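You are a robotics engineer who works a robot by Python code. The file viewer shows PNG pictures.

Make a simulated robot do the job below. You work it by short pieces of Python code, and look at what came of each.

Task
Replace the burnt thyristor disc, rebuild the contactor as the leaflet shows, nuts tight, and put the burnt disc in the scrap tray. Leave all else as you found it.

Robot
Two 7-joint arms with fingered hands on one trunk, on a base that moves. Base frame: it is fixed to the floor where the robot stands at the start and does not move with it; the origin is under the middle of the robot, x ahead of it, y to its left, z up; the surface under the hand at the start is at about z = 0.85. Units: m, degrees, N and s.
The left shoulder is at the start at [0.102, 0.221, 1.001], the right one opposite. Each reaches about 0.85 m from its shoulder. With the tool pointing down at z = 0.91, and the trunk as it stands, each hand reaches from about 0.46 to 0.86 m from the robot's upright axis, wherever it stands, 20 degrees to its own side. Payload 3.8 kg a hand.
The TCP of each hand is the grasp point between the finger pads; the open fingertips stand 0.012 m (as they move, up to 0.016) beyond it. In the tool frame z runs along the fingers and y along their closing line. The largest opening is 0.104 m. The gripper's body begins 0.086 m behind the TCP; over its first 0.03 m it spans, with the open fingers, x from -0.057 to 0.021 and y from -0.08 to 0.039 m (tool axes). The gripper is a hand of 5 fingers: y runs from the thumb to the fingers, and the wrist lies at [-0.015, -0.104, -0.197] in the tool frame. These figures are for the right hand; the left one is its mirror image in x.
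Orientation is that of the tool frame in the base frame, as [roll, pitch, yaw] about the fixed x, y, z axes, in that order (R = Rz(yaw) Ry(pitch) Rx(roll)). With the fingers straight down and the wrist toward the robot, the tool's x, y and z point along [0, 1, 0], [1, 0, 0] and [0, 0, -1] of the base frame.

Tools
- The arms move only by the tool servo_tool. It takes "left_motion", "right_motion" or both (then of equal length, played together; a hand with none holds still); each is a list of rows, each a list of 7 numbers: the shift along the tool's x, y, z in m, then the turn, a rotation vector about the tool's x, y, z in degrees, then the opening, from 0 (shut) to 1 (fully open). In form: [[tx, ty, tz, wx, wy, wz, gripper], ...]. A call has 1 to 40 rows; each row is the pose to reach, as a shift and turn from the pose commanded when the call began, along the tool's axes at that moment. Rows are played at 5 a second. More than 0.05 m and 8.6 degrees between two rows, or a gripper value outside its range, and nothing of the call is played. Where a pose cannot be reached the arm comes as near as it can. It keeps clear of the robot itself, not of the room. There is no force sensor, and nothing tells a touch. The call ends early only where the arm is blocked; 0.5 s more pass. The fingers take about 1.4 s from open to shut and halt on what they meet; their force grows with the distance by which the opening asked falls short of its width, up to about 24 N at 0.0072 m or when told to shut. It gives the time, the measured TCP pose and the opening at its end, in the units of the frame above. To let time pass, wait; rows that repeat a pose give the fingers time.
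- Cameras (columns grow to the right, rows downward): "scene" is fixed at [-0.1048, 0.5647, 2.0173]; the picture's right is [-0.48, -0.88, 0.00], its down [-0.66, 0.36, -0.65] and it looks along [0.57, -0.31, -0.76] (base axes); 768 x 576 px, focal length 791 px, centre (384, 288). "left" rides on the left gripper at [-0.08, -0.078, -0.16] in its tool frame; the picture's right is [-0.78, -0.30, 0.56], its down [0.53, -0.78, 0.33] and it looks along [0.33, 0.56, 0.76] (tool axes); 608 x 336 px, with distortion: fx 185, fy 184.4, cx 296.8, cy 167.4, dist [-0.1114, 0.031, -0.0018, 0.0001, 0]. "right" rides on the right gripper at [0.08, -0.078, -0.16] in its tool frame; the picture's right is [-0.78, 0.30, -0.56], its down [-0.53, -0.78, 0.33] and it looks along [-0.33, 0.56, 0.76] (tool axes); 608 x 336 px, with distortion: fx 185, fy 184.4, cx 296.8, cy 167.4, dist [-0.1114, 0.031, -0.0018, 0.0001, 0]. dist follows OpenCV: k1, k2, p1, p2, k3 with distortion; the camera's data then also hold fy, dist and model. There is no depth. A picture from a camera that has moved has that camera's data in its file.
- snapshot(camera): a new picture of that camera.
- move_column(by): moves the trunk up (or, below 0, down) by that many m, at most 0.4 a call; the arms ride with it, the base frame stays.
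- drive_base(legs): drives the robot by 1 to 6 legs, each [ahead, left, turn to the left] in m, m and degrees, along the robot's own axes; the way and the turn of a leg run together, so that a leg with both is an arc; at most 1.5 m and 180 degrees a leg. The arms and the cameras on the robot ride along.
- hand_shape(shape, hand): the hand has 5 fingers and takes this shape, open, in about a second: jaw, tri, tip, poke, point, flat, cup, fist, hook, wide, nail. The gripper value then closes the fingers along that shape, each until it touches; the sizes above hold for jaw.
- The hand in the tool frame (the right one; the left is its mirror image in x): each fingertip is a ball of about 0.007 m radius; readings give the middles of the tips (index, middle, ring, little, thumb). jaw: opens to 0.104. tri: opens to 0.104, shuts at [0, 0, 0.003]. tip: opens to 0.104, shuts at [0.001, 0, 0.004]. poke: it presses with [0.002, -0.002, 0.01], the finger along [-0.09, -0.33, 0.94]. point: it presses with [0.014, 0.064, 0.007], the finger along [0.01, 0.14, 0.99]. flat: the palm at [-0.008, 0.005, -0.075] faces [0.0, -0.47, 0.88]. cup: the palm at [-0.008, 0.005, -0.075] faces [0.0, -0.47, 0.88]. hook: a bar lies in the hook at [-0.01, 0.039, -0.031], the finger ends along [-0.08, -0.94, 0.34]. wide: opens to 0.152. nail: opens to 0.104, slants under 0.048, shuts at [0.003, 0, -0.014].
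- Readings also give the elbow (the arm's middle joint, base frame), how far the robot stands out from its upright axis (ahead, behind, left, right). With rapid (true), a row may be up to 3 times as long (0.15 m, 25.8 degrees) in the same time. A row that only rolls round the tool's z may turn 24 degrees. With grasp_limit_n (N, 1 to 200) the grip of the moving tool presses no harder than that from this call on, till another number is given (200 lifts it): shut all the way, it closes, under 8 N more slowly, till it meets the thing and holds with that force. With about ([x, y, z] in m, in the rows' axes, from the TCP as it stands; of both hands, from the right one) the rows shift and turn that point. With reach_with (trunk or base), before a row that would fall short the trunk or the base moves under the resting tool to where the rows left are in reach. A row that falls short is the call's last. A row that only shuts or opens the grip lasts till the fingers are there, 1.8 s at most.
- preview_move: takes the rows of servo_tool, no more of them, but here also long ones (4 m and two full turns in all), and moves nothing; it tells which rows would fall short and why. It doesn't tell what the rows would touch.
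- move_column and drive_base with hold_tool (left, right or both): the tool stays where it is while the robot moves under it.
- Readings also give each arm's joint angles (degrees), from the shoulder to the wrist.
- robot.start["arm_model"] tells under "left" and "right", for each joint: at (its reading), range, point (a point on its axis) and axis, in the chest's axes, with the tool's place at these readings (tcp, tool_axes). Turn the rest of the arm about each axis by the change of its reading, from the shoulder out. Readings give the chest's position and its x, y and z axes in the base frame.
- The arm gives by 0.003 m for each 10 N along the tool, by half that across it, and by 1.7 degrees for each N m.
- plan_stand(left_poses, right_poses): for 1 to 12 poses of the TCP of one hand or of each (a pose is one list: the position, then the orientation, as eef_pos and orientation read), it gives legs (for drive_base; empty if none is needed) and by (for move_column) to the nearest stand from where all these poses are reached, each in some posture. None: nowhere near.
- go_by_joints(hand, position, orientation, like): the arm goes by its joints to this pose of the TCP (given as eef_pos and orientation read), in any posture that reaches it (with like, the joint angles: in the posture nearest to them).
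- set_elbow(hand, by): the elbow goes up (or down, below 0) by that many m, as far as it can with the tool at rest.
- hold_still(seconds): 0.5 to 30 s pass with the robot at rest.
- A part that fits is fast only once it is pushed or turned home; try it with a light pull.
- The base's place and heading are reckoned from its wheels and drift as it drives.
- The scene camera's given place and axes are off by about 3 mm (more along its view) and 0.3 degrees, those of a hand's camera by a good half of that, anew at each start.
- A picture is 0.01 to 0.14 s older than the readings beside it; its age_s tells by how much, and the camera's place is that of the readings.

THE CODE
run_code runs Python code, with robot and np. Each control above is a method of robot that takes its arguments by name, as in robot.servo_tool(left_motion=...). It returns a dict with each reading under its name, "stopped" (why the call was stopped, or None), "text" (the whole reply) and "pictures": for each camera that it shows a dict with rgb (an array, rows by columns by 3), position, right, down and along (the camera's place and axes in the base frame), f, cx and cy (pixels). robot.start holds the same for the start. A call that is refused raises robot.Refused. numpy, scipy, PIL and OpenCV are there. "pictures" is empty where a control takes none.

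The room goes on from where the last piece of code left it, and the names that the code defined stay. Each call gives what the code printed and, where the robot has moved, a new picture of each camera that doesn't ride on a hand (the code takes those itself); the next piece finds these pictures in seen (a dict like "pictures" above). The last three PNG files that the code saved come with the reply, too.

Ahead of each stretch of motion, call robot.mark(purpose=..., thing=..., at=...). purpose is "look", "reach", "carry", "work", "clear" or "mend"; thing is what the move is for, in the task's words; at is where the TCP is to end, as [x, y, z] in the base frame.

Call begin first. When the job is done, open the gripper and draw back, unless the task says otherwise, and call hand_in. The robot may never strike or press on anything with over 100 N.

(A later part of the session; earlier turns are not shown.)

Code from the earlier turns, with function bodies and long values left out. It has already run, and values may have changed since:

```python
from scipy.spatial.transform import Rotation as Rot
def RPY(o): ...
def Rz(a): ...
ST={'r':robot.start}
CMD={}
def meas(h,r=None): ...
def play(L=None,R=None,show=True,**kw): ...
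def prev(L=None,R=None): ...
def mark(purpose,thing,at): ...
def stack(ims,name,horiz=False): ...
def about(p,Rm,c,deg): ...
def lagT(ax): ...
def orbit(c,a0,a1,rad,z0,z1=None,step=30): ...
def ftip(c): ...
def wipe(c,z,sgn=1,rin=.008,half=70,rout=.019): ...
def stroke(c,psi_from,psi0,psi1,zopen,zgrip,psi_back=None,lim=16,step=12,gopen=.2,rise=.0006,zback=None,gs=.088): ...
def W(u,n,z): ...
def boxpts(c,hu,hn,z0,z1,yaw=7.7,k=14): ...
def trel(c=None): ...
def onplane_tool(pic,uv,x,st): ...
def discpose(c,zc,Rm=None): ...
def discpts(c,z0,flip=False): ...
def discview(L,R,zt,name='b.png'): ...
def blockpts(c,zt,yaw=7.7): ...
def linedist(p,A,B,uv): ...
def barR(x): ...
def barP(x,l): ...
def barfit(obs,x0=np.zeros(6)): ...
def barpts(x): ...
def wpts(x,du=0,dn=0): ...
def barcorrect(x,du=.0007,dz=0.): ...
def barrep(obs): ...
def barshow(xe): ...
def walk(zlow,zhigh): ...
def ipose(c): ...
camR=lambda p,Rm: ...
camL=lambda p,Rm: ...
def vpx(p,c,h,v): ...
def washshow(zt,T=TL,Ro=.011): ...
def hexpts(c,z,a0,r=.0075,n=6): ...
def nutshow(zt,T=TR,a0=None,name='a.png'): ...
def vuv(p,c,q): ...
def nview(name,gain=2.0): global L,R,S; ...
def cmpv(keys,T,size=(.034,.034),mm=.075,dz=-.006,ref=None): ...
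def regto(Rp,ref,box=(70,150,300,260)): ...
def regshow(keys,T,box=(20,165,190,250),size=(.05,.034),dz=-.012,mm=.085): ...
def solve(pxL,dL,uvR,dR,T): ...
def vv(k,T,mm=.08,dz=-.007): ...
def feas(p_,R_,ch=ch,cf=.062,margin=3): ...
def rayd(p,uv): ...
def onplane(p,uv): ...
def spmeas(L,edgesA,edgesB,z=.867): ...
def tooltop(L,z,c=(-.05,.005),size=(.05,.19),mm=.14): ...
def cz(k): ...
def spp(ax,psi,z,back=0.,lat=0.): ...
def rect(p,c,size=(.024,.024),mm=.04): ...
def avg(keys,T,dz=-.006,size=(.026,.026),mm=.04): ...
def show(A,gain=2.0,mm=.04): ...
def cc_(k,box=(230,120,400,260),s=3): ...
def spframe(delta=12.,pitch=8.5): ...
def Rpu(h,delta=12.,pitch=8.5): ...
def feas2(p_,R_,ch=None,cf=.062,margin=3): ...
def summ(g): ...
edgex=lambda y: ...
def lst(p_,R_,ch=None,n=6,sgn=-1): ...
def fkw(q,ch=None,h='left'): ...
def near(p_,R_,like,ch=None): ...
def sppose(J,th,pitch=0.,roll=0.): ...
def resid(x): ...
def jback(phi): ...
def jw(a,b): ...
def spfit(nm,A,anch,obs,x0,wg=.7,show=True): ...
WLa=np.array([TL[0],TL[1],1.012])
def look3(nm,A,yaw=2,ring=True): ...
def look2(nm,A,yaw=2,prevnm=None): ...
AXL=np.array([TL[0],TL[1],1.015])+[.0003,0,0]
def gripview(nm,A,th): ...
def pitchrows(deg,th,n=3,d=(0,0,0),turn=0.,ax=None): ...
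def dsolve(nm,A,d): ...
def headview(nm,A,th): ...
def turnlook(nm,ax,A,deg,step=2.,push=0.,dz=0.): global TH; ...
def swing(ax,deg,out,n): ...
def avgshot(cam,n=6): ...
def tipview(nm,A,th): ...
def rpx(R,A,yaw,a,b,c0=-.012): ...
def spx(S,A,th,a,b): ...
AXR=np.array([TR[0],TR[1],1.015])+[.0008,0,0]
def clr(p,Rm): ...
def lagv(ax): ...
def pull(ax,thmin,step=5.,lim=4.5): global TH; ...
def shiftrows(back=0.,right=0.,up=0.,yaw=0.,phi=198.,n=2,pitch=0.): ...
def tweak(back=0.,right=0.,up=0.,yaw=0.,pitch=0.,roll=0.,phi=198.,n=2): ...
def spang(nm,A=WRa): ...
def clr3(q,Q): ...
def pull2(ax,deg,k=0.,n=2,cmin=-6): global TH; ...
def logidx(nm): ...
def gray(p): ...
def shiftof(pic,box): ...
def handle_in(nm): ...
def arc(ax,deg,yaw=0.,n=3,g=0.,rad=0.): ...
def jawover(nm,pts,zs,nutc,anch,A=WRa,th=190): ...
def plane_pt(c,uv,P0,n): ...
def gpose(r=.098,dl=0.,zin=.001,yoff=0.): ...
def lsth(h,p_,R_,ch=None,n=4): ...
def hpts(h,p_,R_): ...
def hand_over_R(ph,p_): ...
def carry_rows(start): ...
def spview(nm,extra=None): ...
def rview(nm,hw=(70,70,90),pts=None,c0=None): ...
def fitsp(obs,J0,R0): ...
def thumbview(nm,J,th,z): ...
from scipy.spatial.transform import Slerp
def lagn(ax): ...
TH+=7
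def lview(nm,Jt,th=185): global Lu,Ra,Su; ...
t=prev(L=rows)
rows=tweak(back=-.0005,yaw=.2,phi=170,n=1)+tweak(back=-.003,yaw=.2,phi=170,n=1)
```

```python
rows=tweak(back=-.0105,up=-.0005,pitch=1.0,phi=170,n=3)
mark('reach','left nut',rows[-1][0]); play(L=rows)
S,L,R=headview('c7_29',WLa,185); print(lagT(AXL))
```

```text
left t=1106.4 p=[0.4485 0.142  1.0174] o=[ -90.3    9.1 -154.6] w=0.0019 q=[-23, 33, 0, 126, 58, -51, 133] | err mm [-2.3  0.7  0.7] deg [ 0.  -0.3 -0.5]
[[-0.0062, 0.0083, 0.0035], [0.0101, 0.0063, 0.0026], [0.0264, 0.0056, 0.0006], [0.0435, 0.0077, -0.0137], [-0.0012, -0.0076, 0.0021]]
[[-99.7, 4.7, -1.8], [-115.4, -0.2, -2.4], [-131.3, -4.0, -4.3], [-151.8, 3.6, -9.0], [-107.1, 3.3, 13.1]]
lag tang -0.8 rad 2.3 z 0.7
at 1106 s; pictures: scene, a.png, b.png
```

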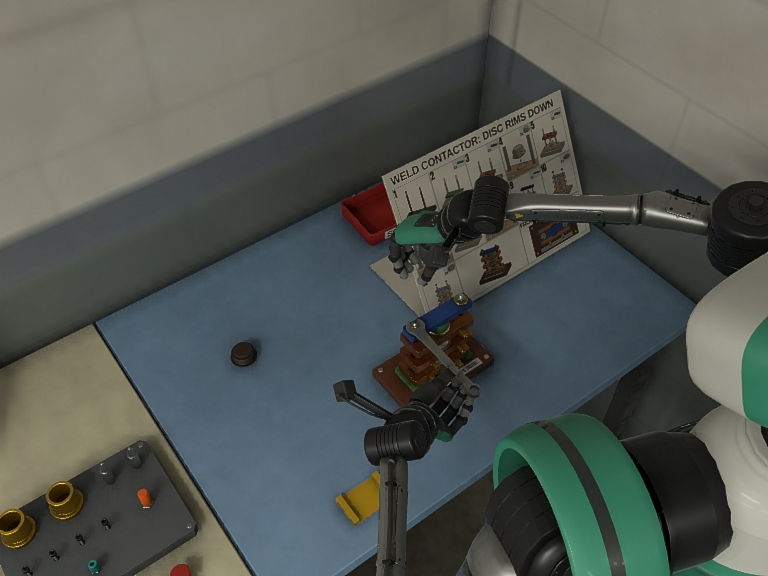

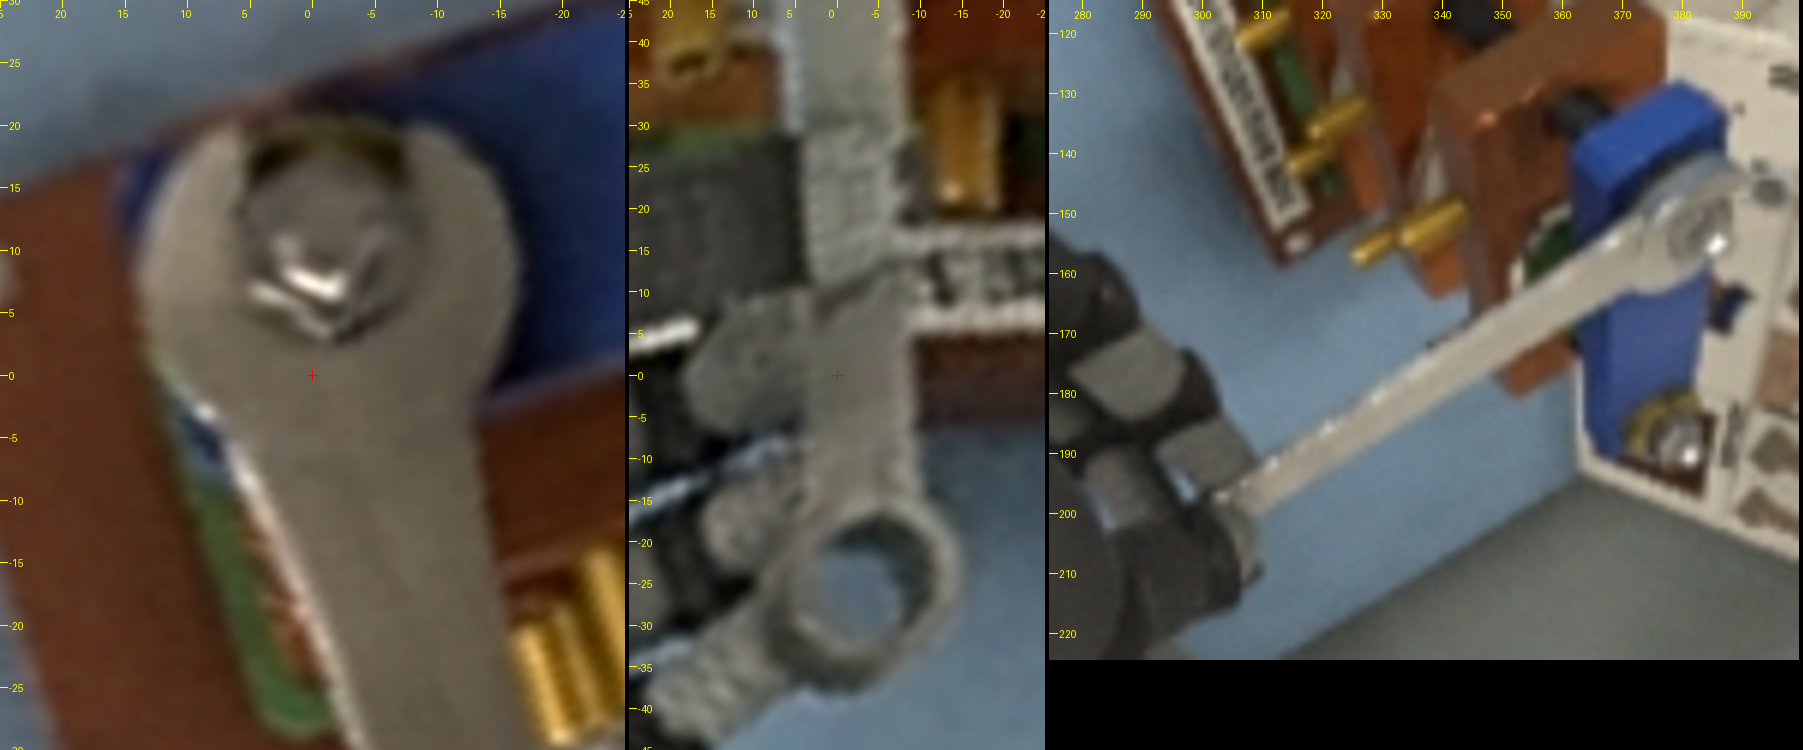

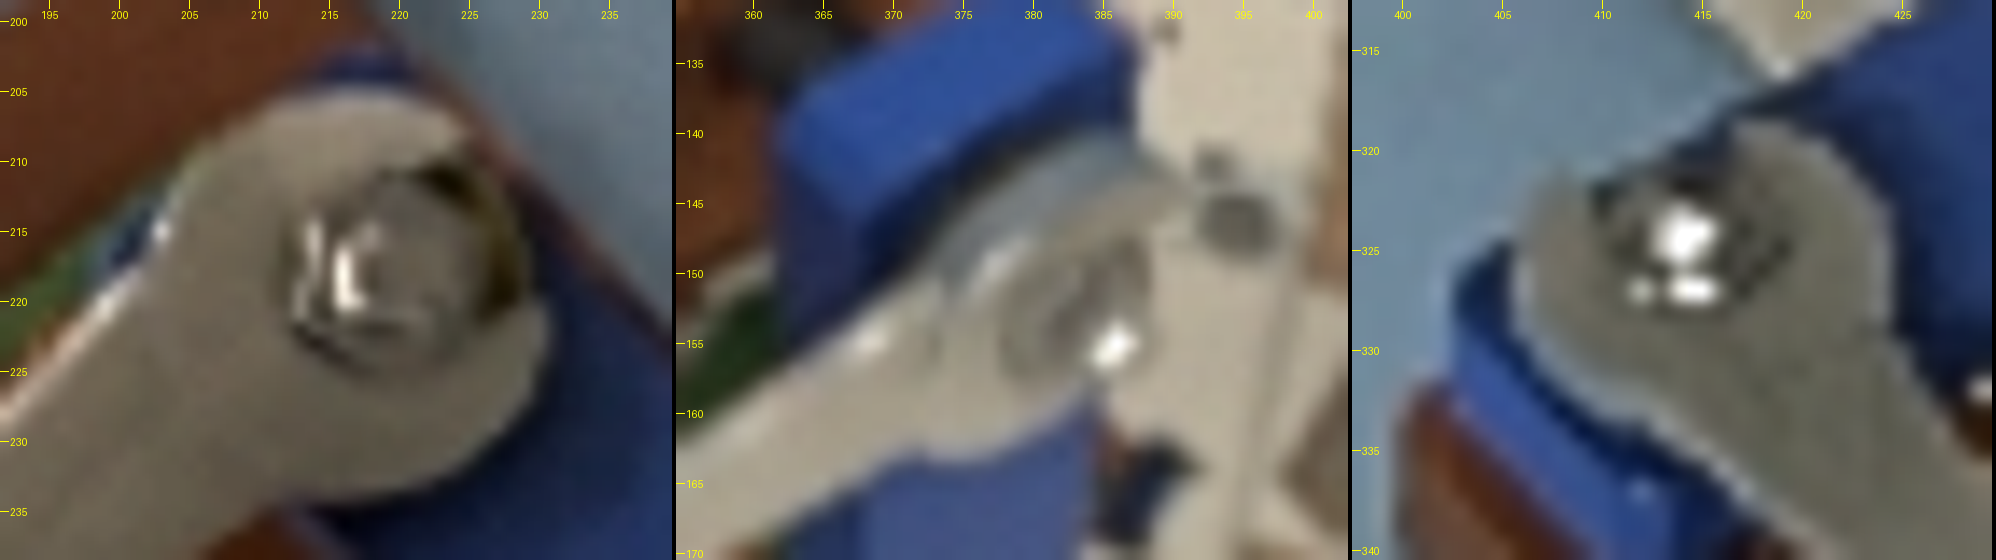

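```python
pH=AXL+Rz(-7)@(np.array([0.4717,0.0163,1.0165])-AXR); RH=Rz(-7)@RPY([-95.2,15.2,-159.5]); print(pH)
rows=arc(AXL,5.5,yaw=1.5,n=2,g=0.)
p,Rm,_=rows[-1]; print(p)
sl=Slerp([0,1],Rot.from_matrix([Rm,RH]))
pe=pH+jback(191-90)*.002+[0,0,.001]
rows+=[(p+(pe-p)*.15,sl(.05).as_matrix(),.065),(p+(pe-p)*.55,sl(.35).as_matrix(),.065),(p+(pe-p)*.85,sl(.7).as_matrix(),.065),(pe,RH,.065)]
t=prev(L=rows); assert t.startswith('every'),t
print([clr(*r_[:2]) for r_ in rows])
mark('reach','spanner',rows[-1][0]); play(L=rows)
S,L,R=headview('c7_30',WLa,191); print(lagT(AXL))
```

```text
[0.4548 0.124  1.0165]
[0.4517 0.1312 1.0167]
[(58, 0), (57, 0), (56, 0), (55, 0), (54, 0), (54, 0)]
left t=1108.1 p=[0.4548 0.1264 1.0174] o=[ -95.3   15.4 -166.9] w=0.0063 q=[-15, 38, -5, 122, 61, -55, 125] | err mm [ 0.4  0.4 -0.1] deg [ 0.1 -0.2 -0.4]
[[-0.0049, 0.0109, 0.0038], [0.0101, 0.0092, 0.0026], [0.0267, 0.0074, 0.0007], [0.0435, 0.0087, -0.0126], [-0.0006, -0.0095, 0.0039]]
[[-95.7, -2.4, -4.1], [-110.7, -2.0, -6.3], [-127.2, -0.8, -8.9], [-143.9, 11.9, -13.4], [-105.2, -4.8, 14.3]]
lag tang -0.3 rad -0.5 z -0.1
at 1108 s; pictures: scene, a.png, b.png
```

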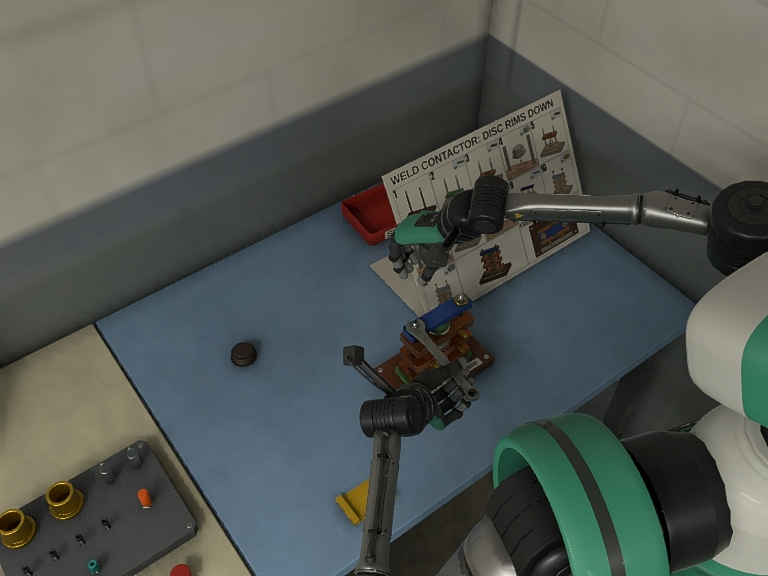

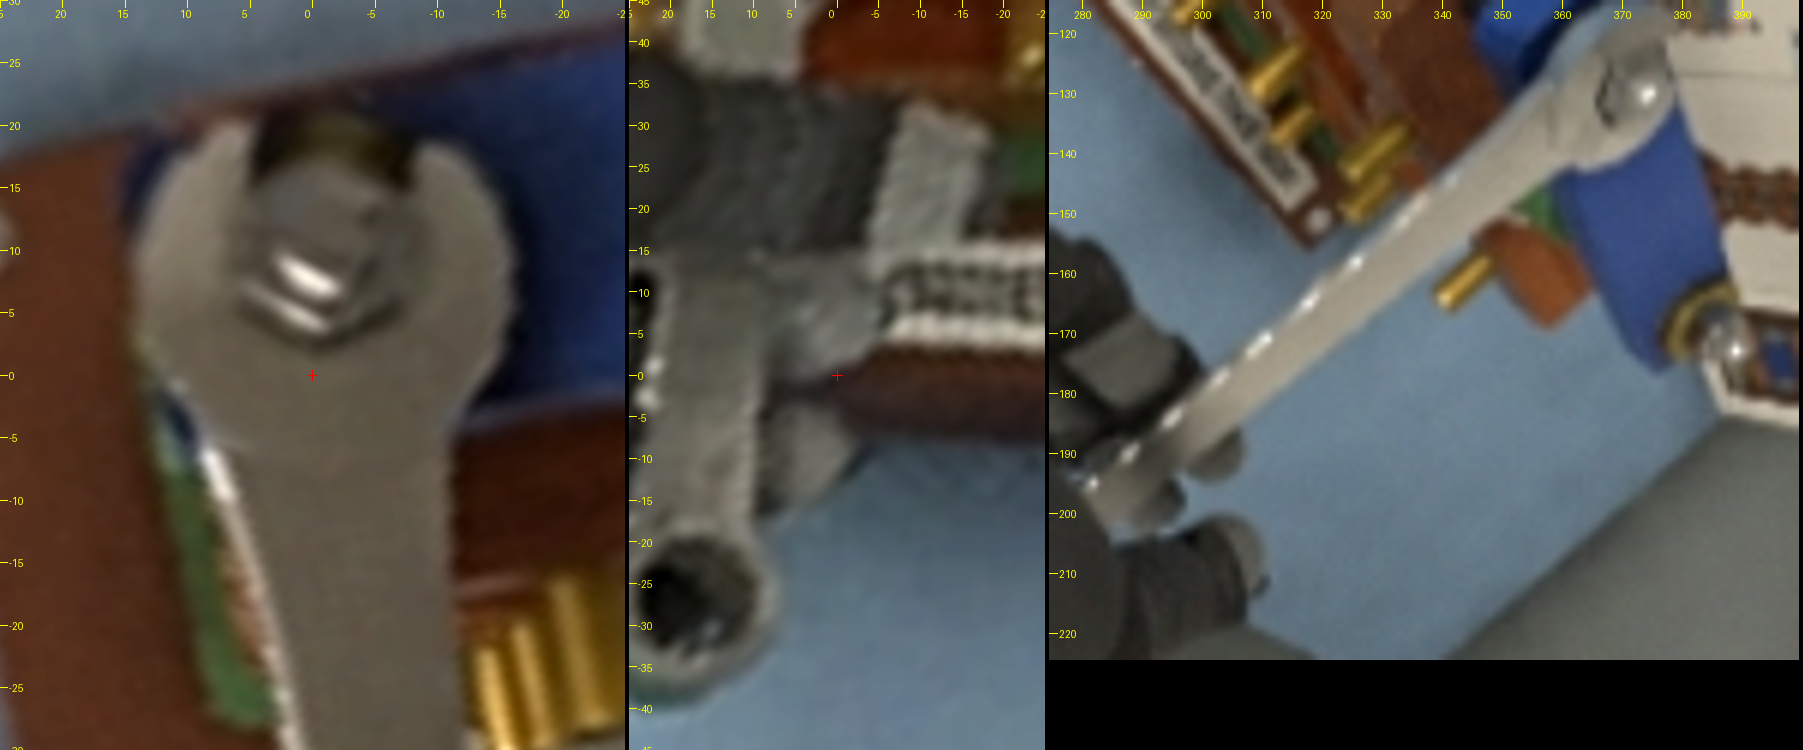

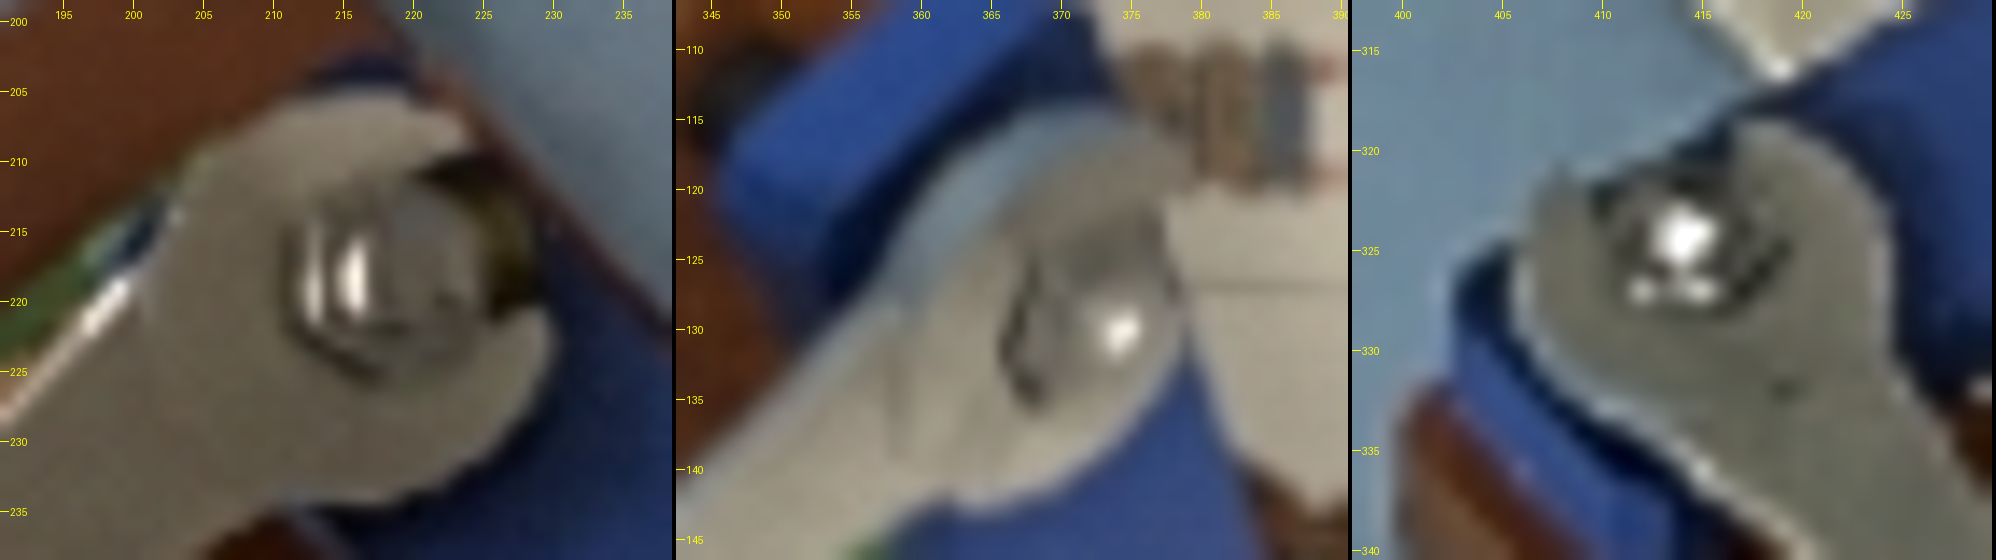

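```python
def pull2(ax,deg,k=0.,n=2,cmin=-6,thing='left nut'):
    global TH
    p,Rm=CMD['left']; rows=[]
    for i in range(1,n+1):
        q,_=about(p,Rm,ax,-deg*i/n); rows.append((q,Rz(-deg*i/n*k)@Rm,0.))
    t=prev(L=rows); assert t.startswith('every'),t
    c=clr(*rows[-1][:2]); assert c[0]>=cmin,c
    mark('work',thing,rows[-1][0]); play(L=rows,show=False); TH-=deg; print(TH,lagT(ax),c)
p,Rm=CMD['left']
q=p+jback(185-90)*.003+[0,0,-.001]+jback(185)*.001
rows=[(q,Rm,.065)]+[(q,Rm,0.)]*5
mark('reach','spanner',q); play(L=rows,grasp_limit_n=200)
print(lagT(AXL))
TH=189.5
pull2(AXL,5,k=0.5,n=2)
S,L,R=headview('c7_31',WLa,180); print(lagT(AXL))
```

```text
left t=1110.0 p=[0.4527 0.1288 1.0169] o=[ -95.2   15.3 -166.9] w=0.0000 q=[-16, 38, -4, 122, 62, -55, 124] | err mm [-0.4 -0.1  0.4] deg [ 0.  -0.1 -0.4]
lag tang -0.0 rad 0.4 z 0.4
184.5 lag tang 4.6 rad -0.7 z 1.5 (57, 0)
[[-0.006, 0.0069, 0.0039], [0.0107, 0.0006, 0.003], [0.0289, 0.0011, -0.0002], [0.0428, 0.0033, -0.0119], [-0.0001, 0.0026, -0.0013]]
[[-95.1, -14.4, 0.6], [-112.7, -17.5, 2.4], [-130.5, -17.7, -2.6], [-145.6, -8.6, -7.3], [-102.9, -11.1, 3.6]]
lag tang 4.6 rad -0.7 z 1.5
at 1111 s; pictures: scene, a.png, b.png
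```

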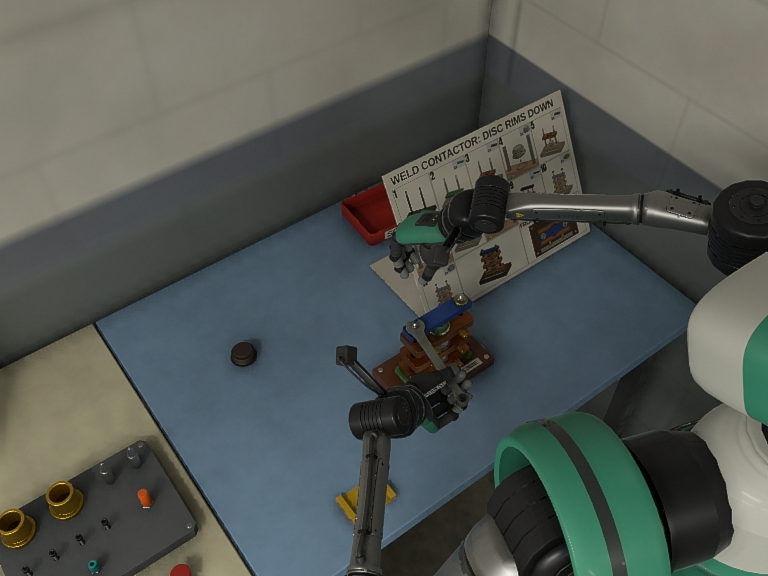

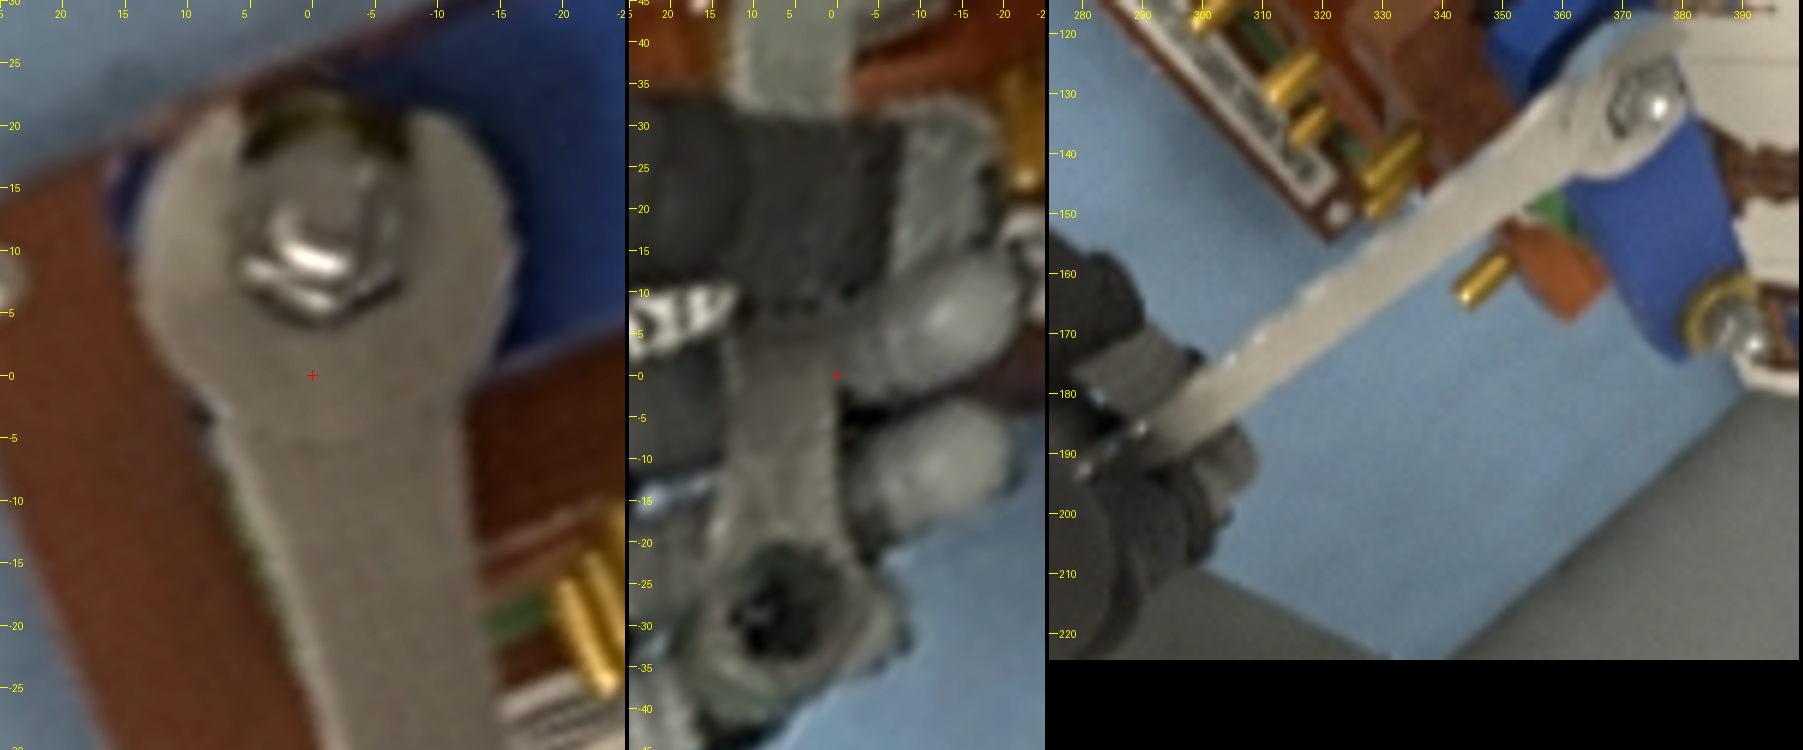

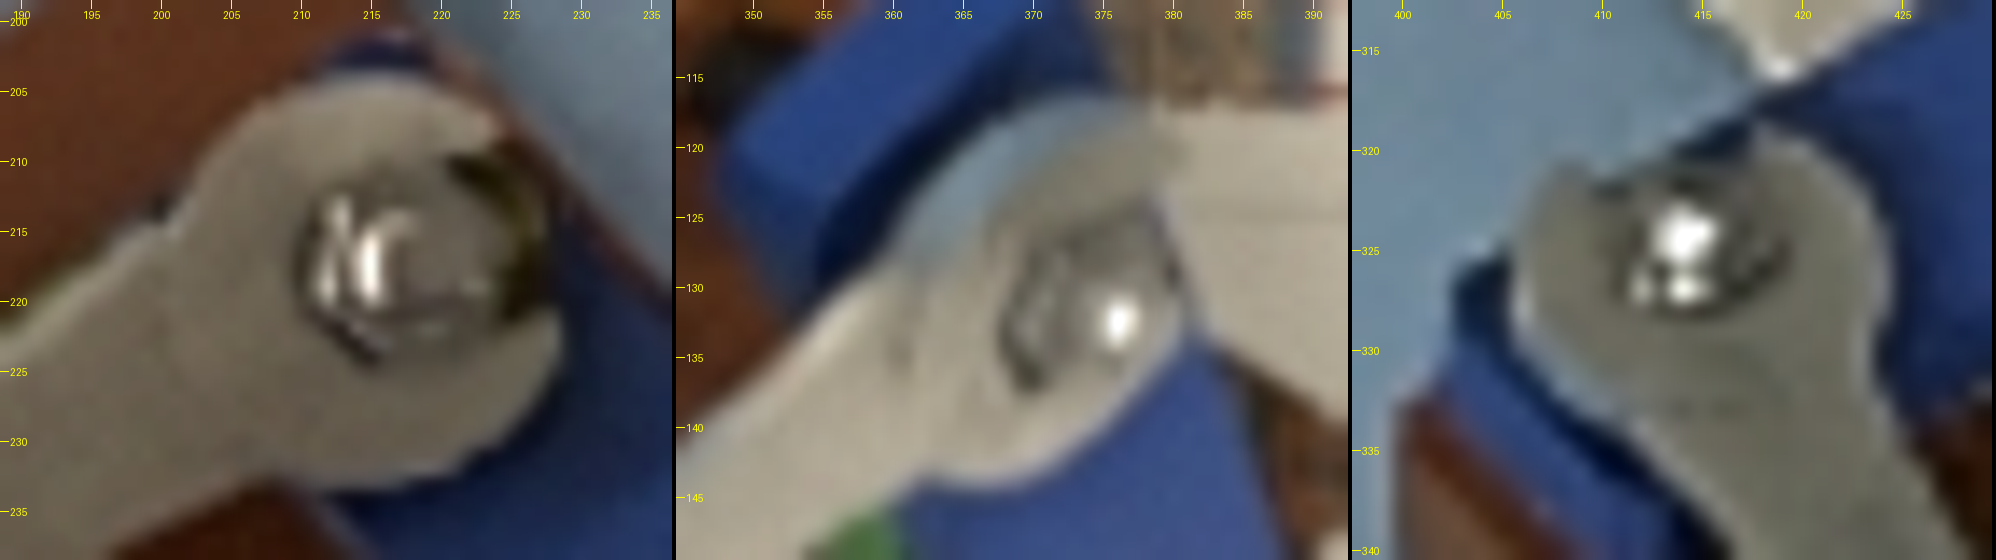

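```python
for i in range(3):
    lg=lagn(AXL); d=float(np.clip((13.5-lg)/1.85,1.5,4.5))
    pull2(AXL,d,k=0.7,n=1)
    print(d,ST['r']['left_fingertips'][4], np.degrees(Rot.from_matrix(meas('left')[1]@CMD['left'][1].T).as_rotvec()).round(1))
    if lagn(AXL)>11.5: break
S,L,R=headview('c7_32',WLa,177); print(lagT(AXL))
```

```text
180.0 lag tang 8.6 rad 2.5 z 0.3 (60, 12)
4.5 [-0.0004, 0.0018, 0.0004] [-0.2 -0.2 -0.3]
177.35150436109046 lag tang 11.7 rad 4.7 z 0.3 (59, 12)
2.6484956389095275 [-0.0057, 0.0011, 0.0011] [-0.3  0.3 -0.6]
[[-0.0102, 0.0071, 0.0058], [0.0102, -0.0023, 0.0001], [0.028, 0.0003, 0.0001], [0.0428, 0.0034, -0.0128], [-0.0057, 0.0011, 0.0011]]
[[-96.9, -15.6, 0.1], [-119.6, -14.1, 4.4], [-136.0, -16.3, -2.7], [-151.6, -5.4, -8.4], [-103.4, -12.4, 5.1]]
lag tang 11.7 rad 4.7 z 0.3
at 1112 s; pictures: scene, a.png, b.png
```

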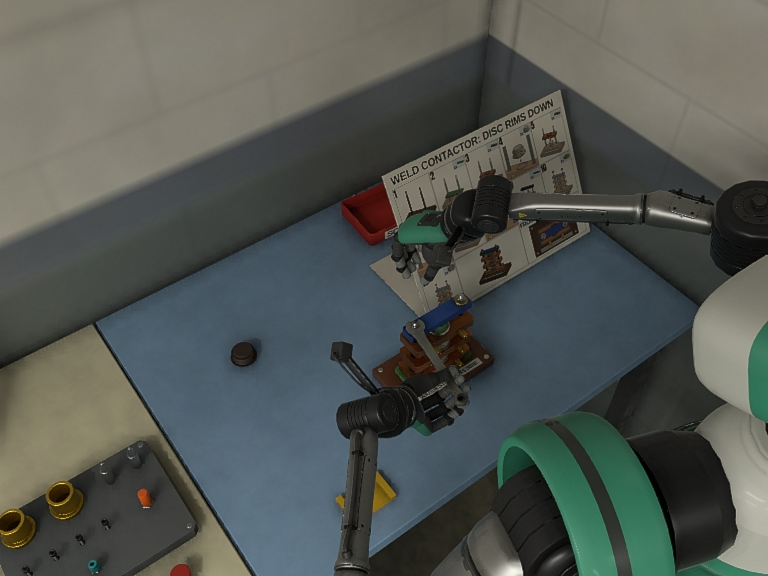

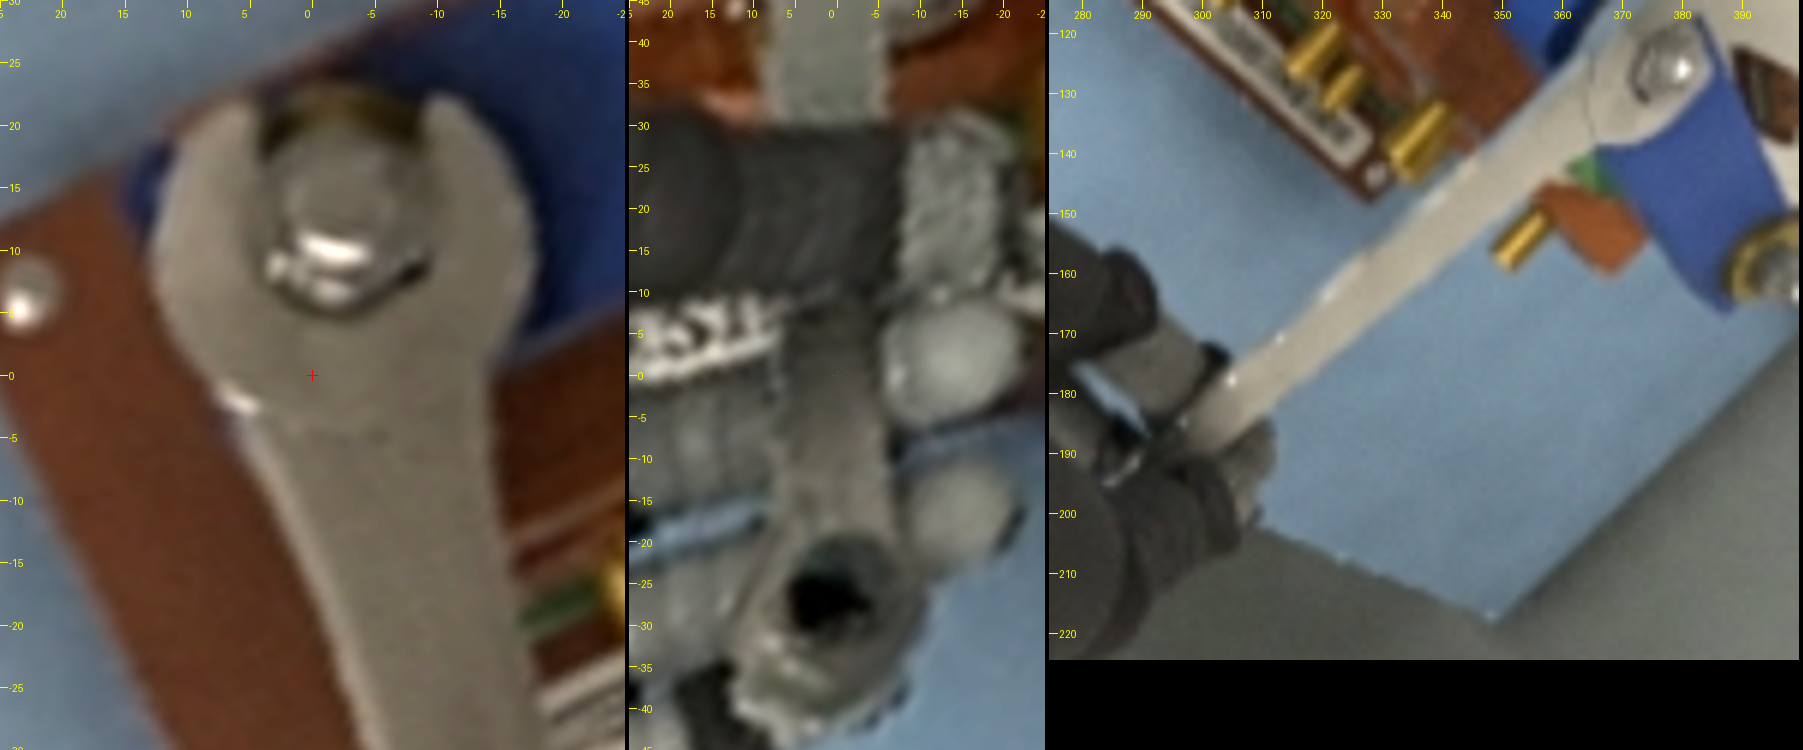

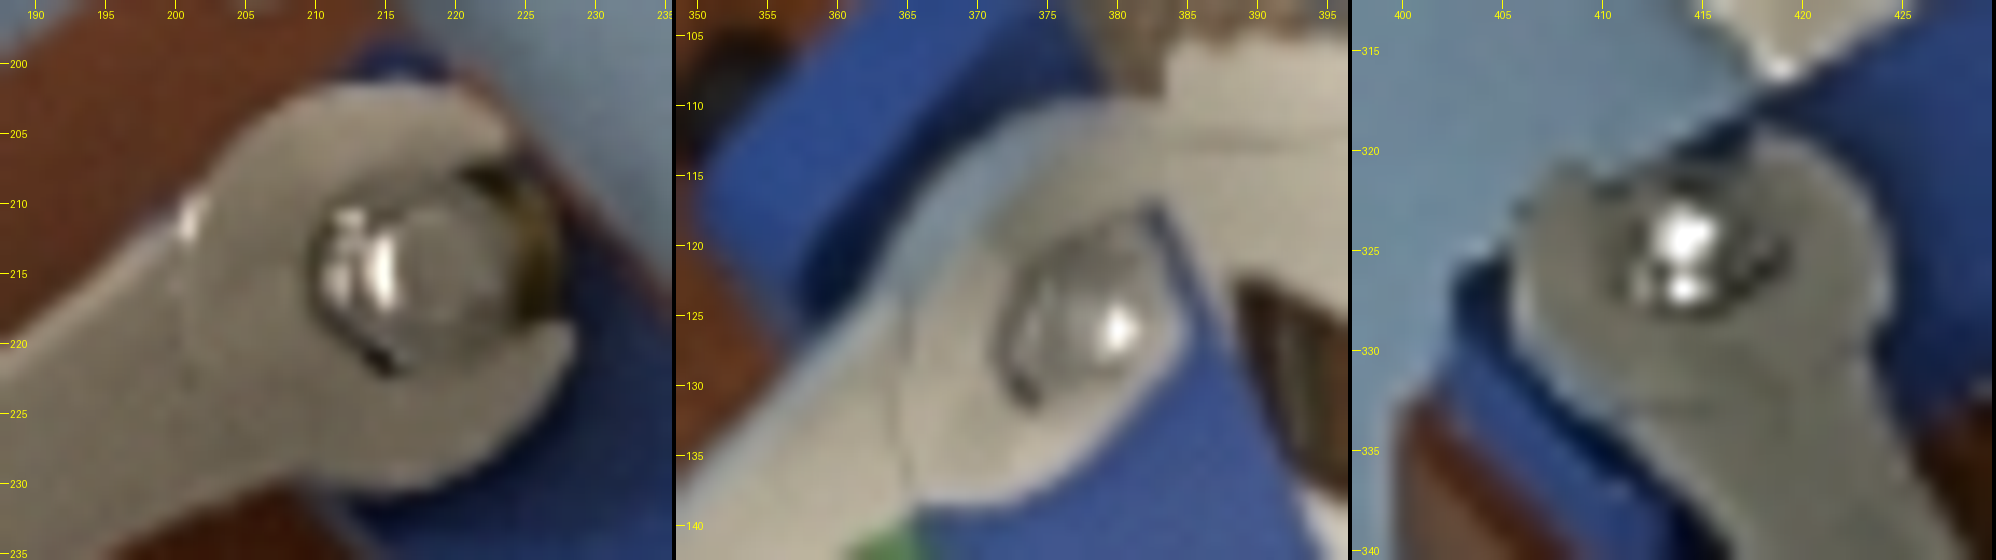

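```python
rows=arc(AXL,6.2,yaw=1.5,n=2,g=0.,rad=.001)
t=prev(L=rows); assert t.startswith('every'),t
mark('work','left nut',rows[-1][0]); play(L=rows); print(lagT(AXL))
p,Rm=CMD['left']
pe=np.array([*(AXL[:2]+[-.1069,.0045]),1.0195]); Re=RPY([-94.5,14.7,-171.5]); print(p,pe)
sl=Slerp([0,1],Rot.from_matrix([Rm,Re])); up=np.array([0,0,.003])
rows=[(p+up*.5,Rm,.06),(p+up,Rm,.12),(p+up,Rm,.12)]+[(p+up+(pe-p-up)*k/3,sl(k/3).as_matrix(),.12) for k in (1,2,3)]
t=prev(L=rows); assert t.startswith('every'),t
mark('reach','spanner',rows[-1][0]); play(L=rows)
S,L,R=headview('c7_33',WLa,177)
```

```text
left t=1113.1 p=[0.4479 0.1377 1.0162] o=[ -95.1   14.9 -172.7] w=0.0000 q=[-14, 42, -4, 120, 71, -56, 116] | err mm [-3.  -1.9 -0.3] deg [-0.1  0.3 -0.2]
lag tang 1.7 rad 3.1 z -0.3
[0.4509 0.1396 1.0165] [0.4498 0.1506 1.0195]
left t=1114.8 p=[0.4483 0.1503 1.0198] o=[ -94.8   14.7 -171.9] w=0.0126 q=[-17, 43, -1, 120, 73, -56, 115] | err mm [-1.5 -0.3  0.3] deg [ 0.3  0.  -0.3]
[[-0.0062, 0.0154, 0.004], [0.0108, 0.0141, 0.0041], [0.0283, 0.0138, -0.0003], [0.0429, 0.0158, -0.0128], [0.0002, -0.014, 0.0024]]
[[-97.9, -2.2, -5.8], [-114.3, -5.6, -8.9], [-131.9, -4.6, -12.7], [-147.9, 5.1, -17.3], [-111.1, -5.7, 21.0]]
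at 1115 s; pictures: scene, a.png, b.png
```

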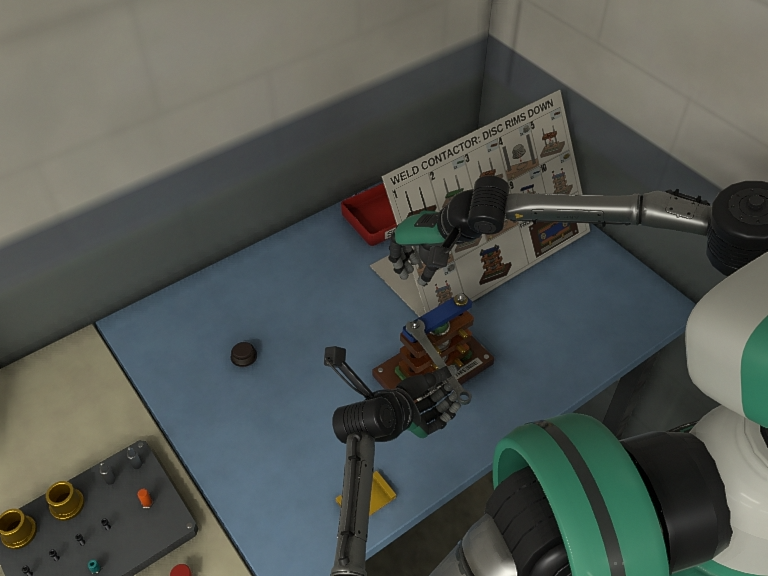

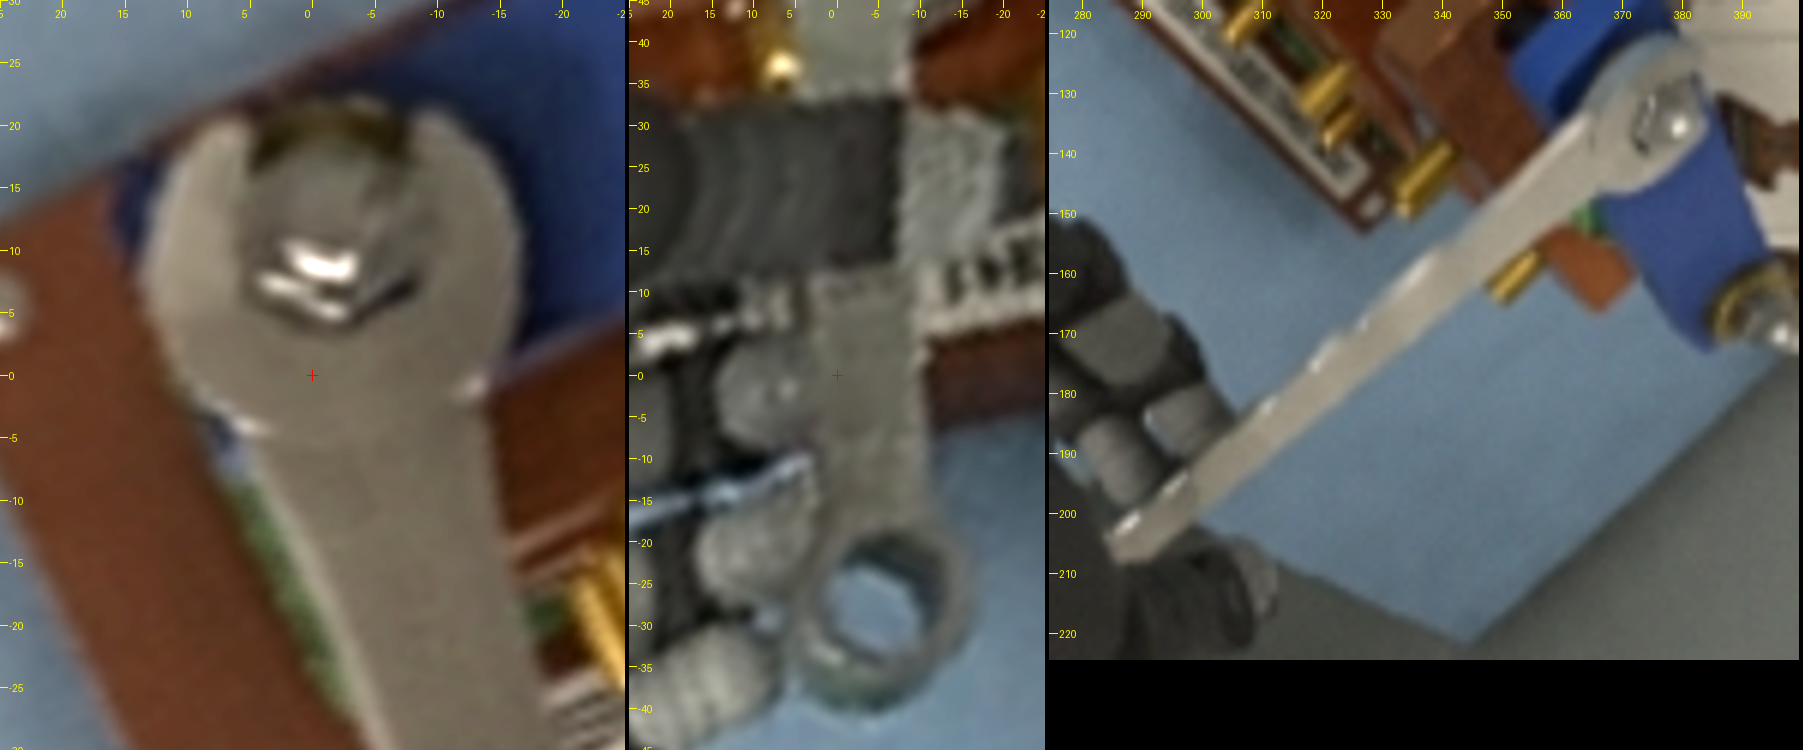

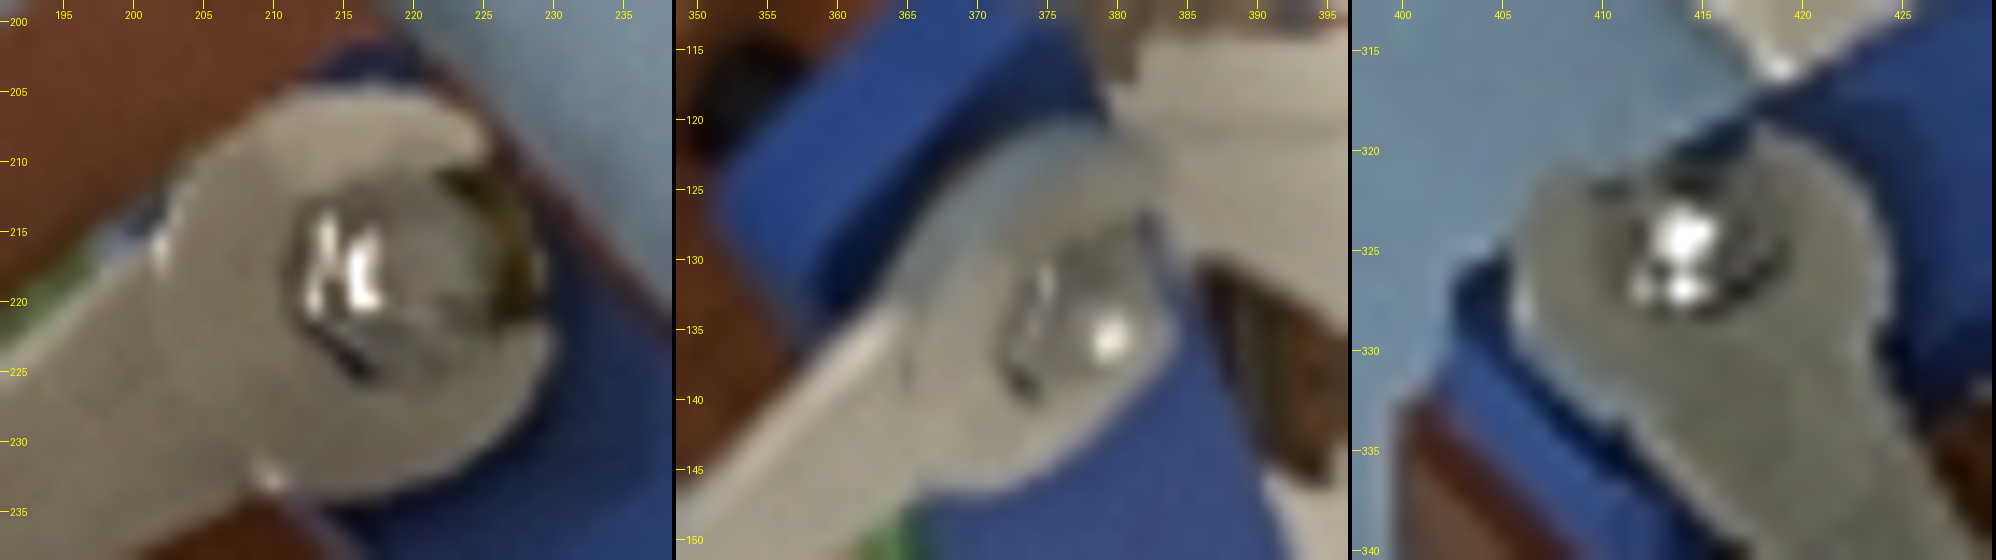

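```python
p,Rm=CMD['left']; dn=np.array([0,0,-.003]); q=p+dn
rows=[(p+dn*.5,Rm,.06),(q,Rm,0.)]+[(q,Rm,0.)]*4
mark('reach','spanner',q); play(L=rows,grasp_limit_n=16,show=False)
rows=arc(AXL,2.5,yaw=2.5,n=2)
mark('clear','left nut',rows[-1][0]); play(L=rows)
S,L,R=headview('c7_34',WLa,181); print(lagT(AXL))
stack([handle_in('c7_4'),handle_in('c7_17'),handle_in('c7_34')],'c.png',True)
```

```text
left t=1117.0 p=[0.4485 0.1467 1.0181] o=[ -94.6   14.9 -169.1] w=0.0073 q=[-18, 41, -2, 121, 69, -54, 119] | err mm [-1.2  0.8  1.6] deg [ 0.1 -0.2 -0.1]
[[-0.0052, 0.0104, 0.0032], [0.0109, 0.008, 0.0034], [0.0282, 0.0058, -0.0007], [0.0431, 0.0092, -0.0133], [-0.0014, -0.0054, 0.0005]]
[[-99.8, 1.5, -2.8], [-115.7, -1.7, -4.7], [-133.5, -0.8, -6.7], [-149.3, 9.5, -12.8], [-107.7, 1.6, 11.6]]
lag tang -0.8 rad 1.2 z 1.6
at 1117 s; pictures: scene, a.png, b.png, c.png
```

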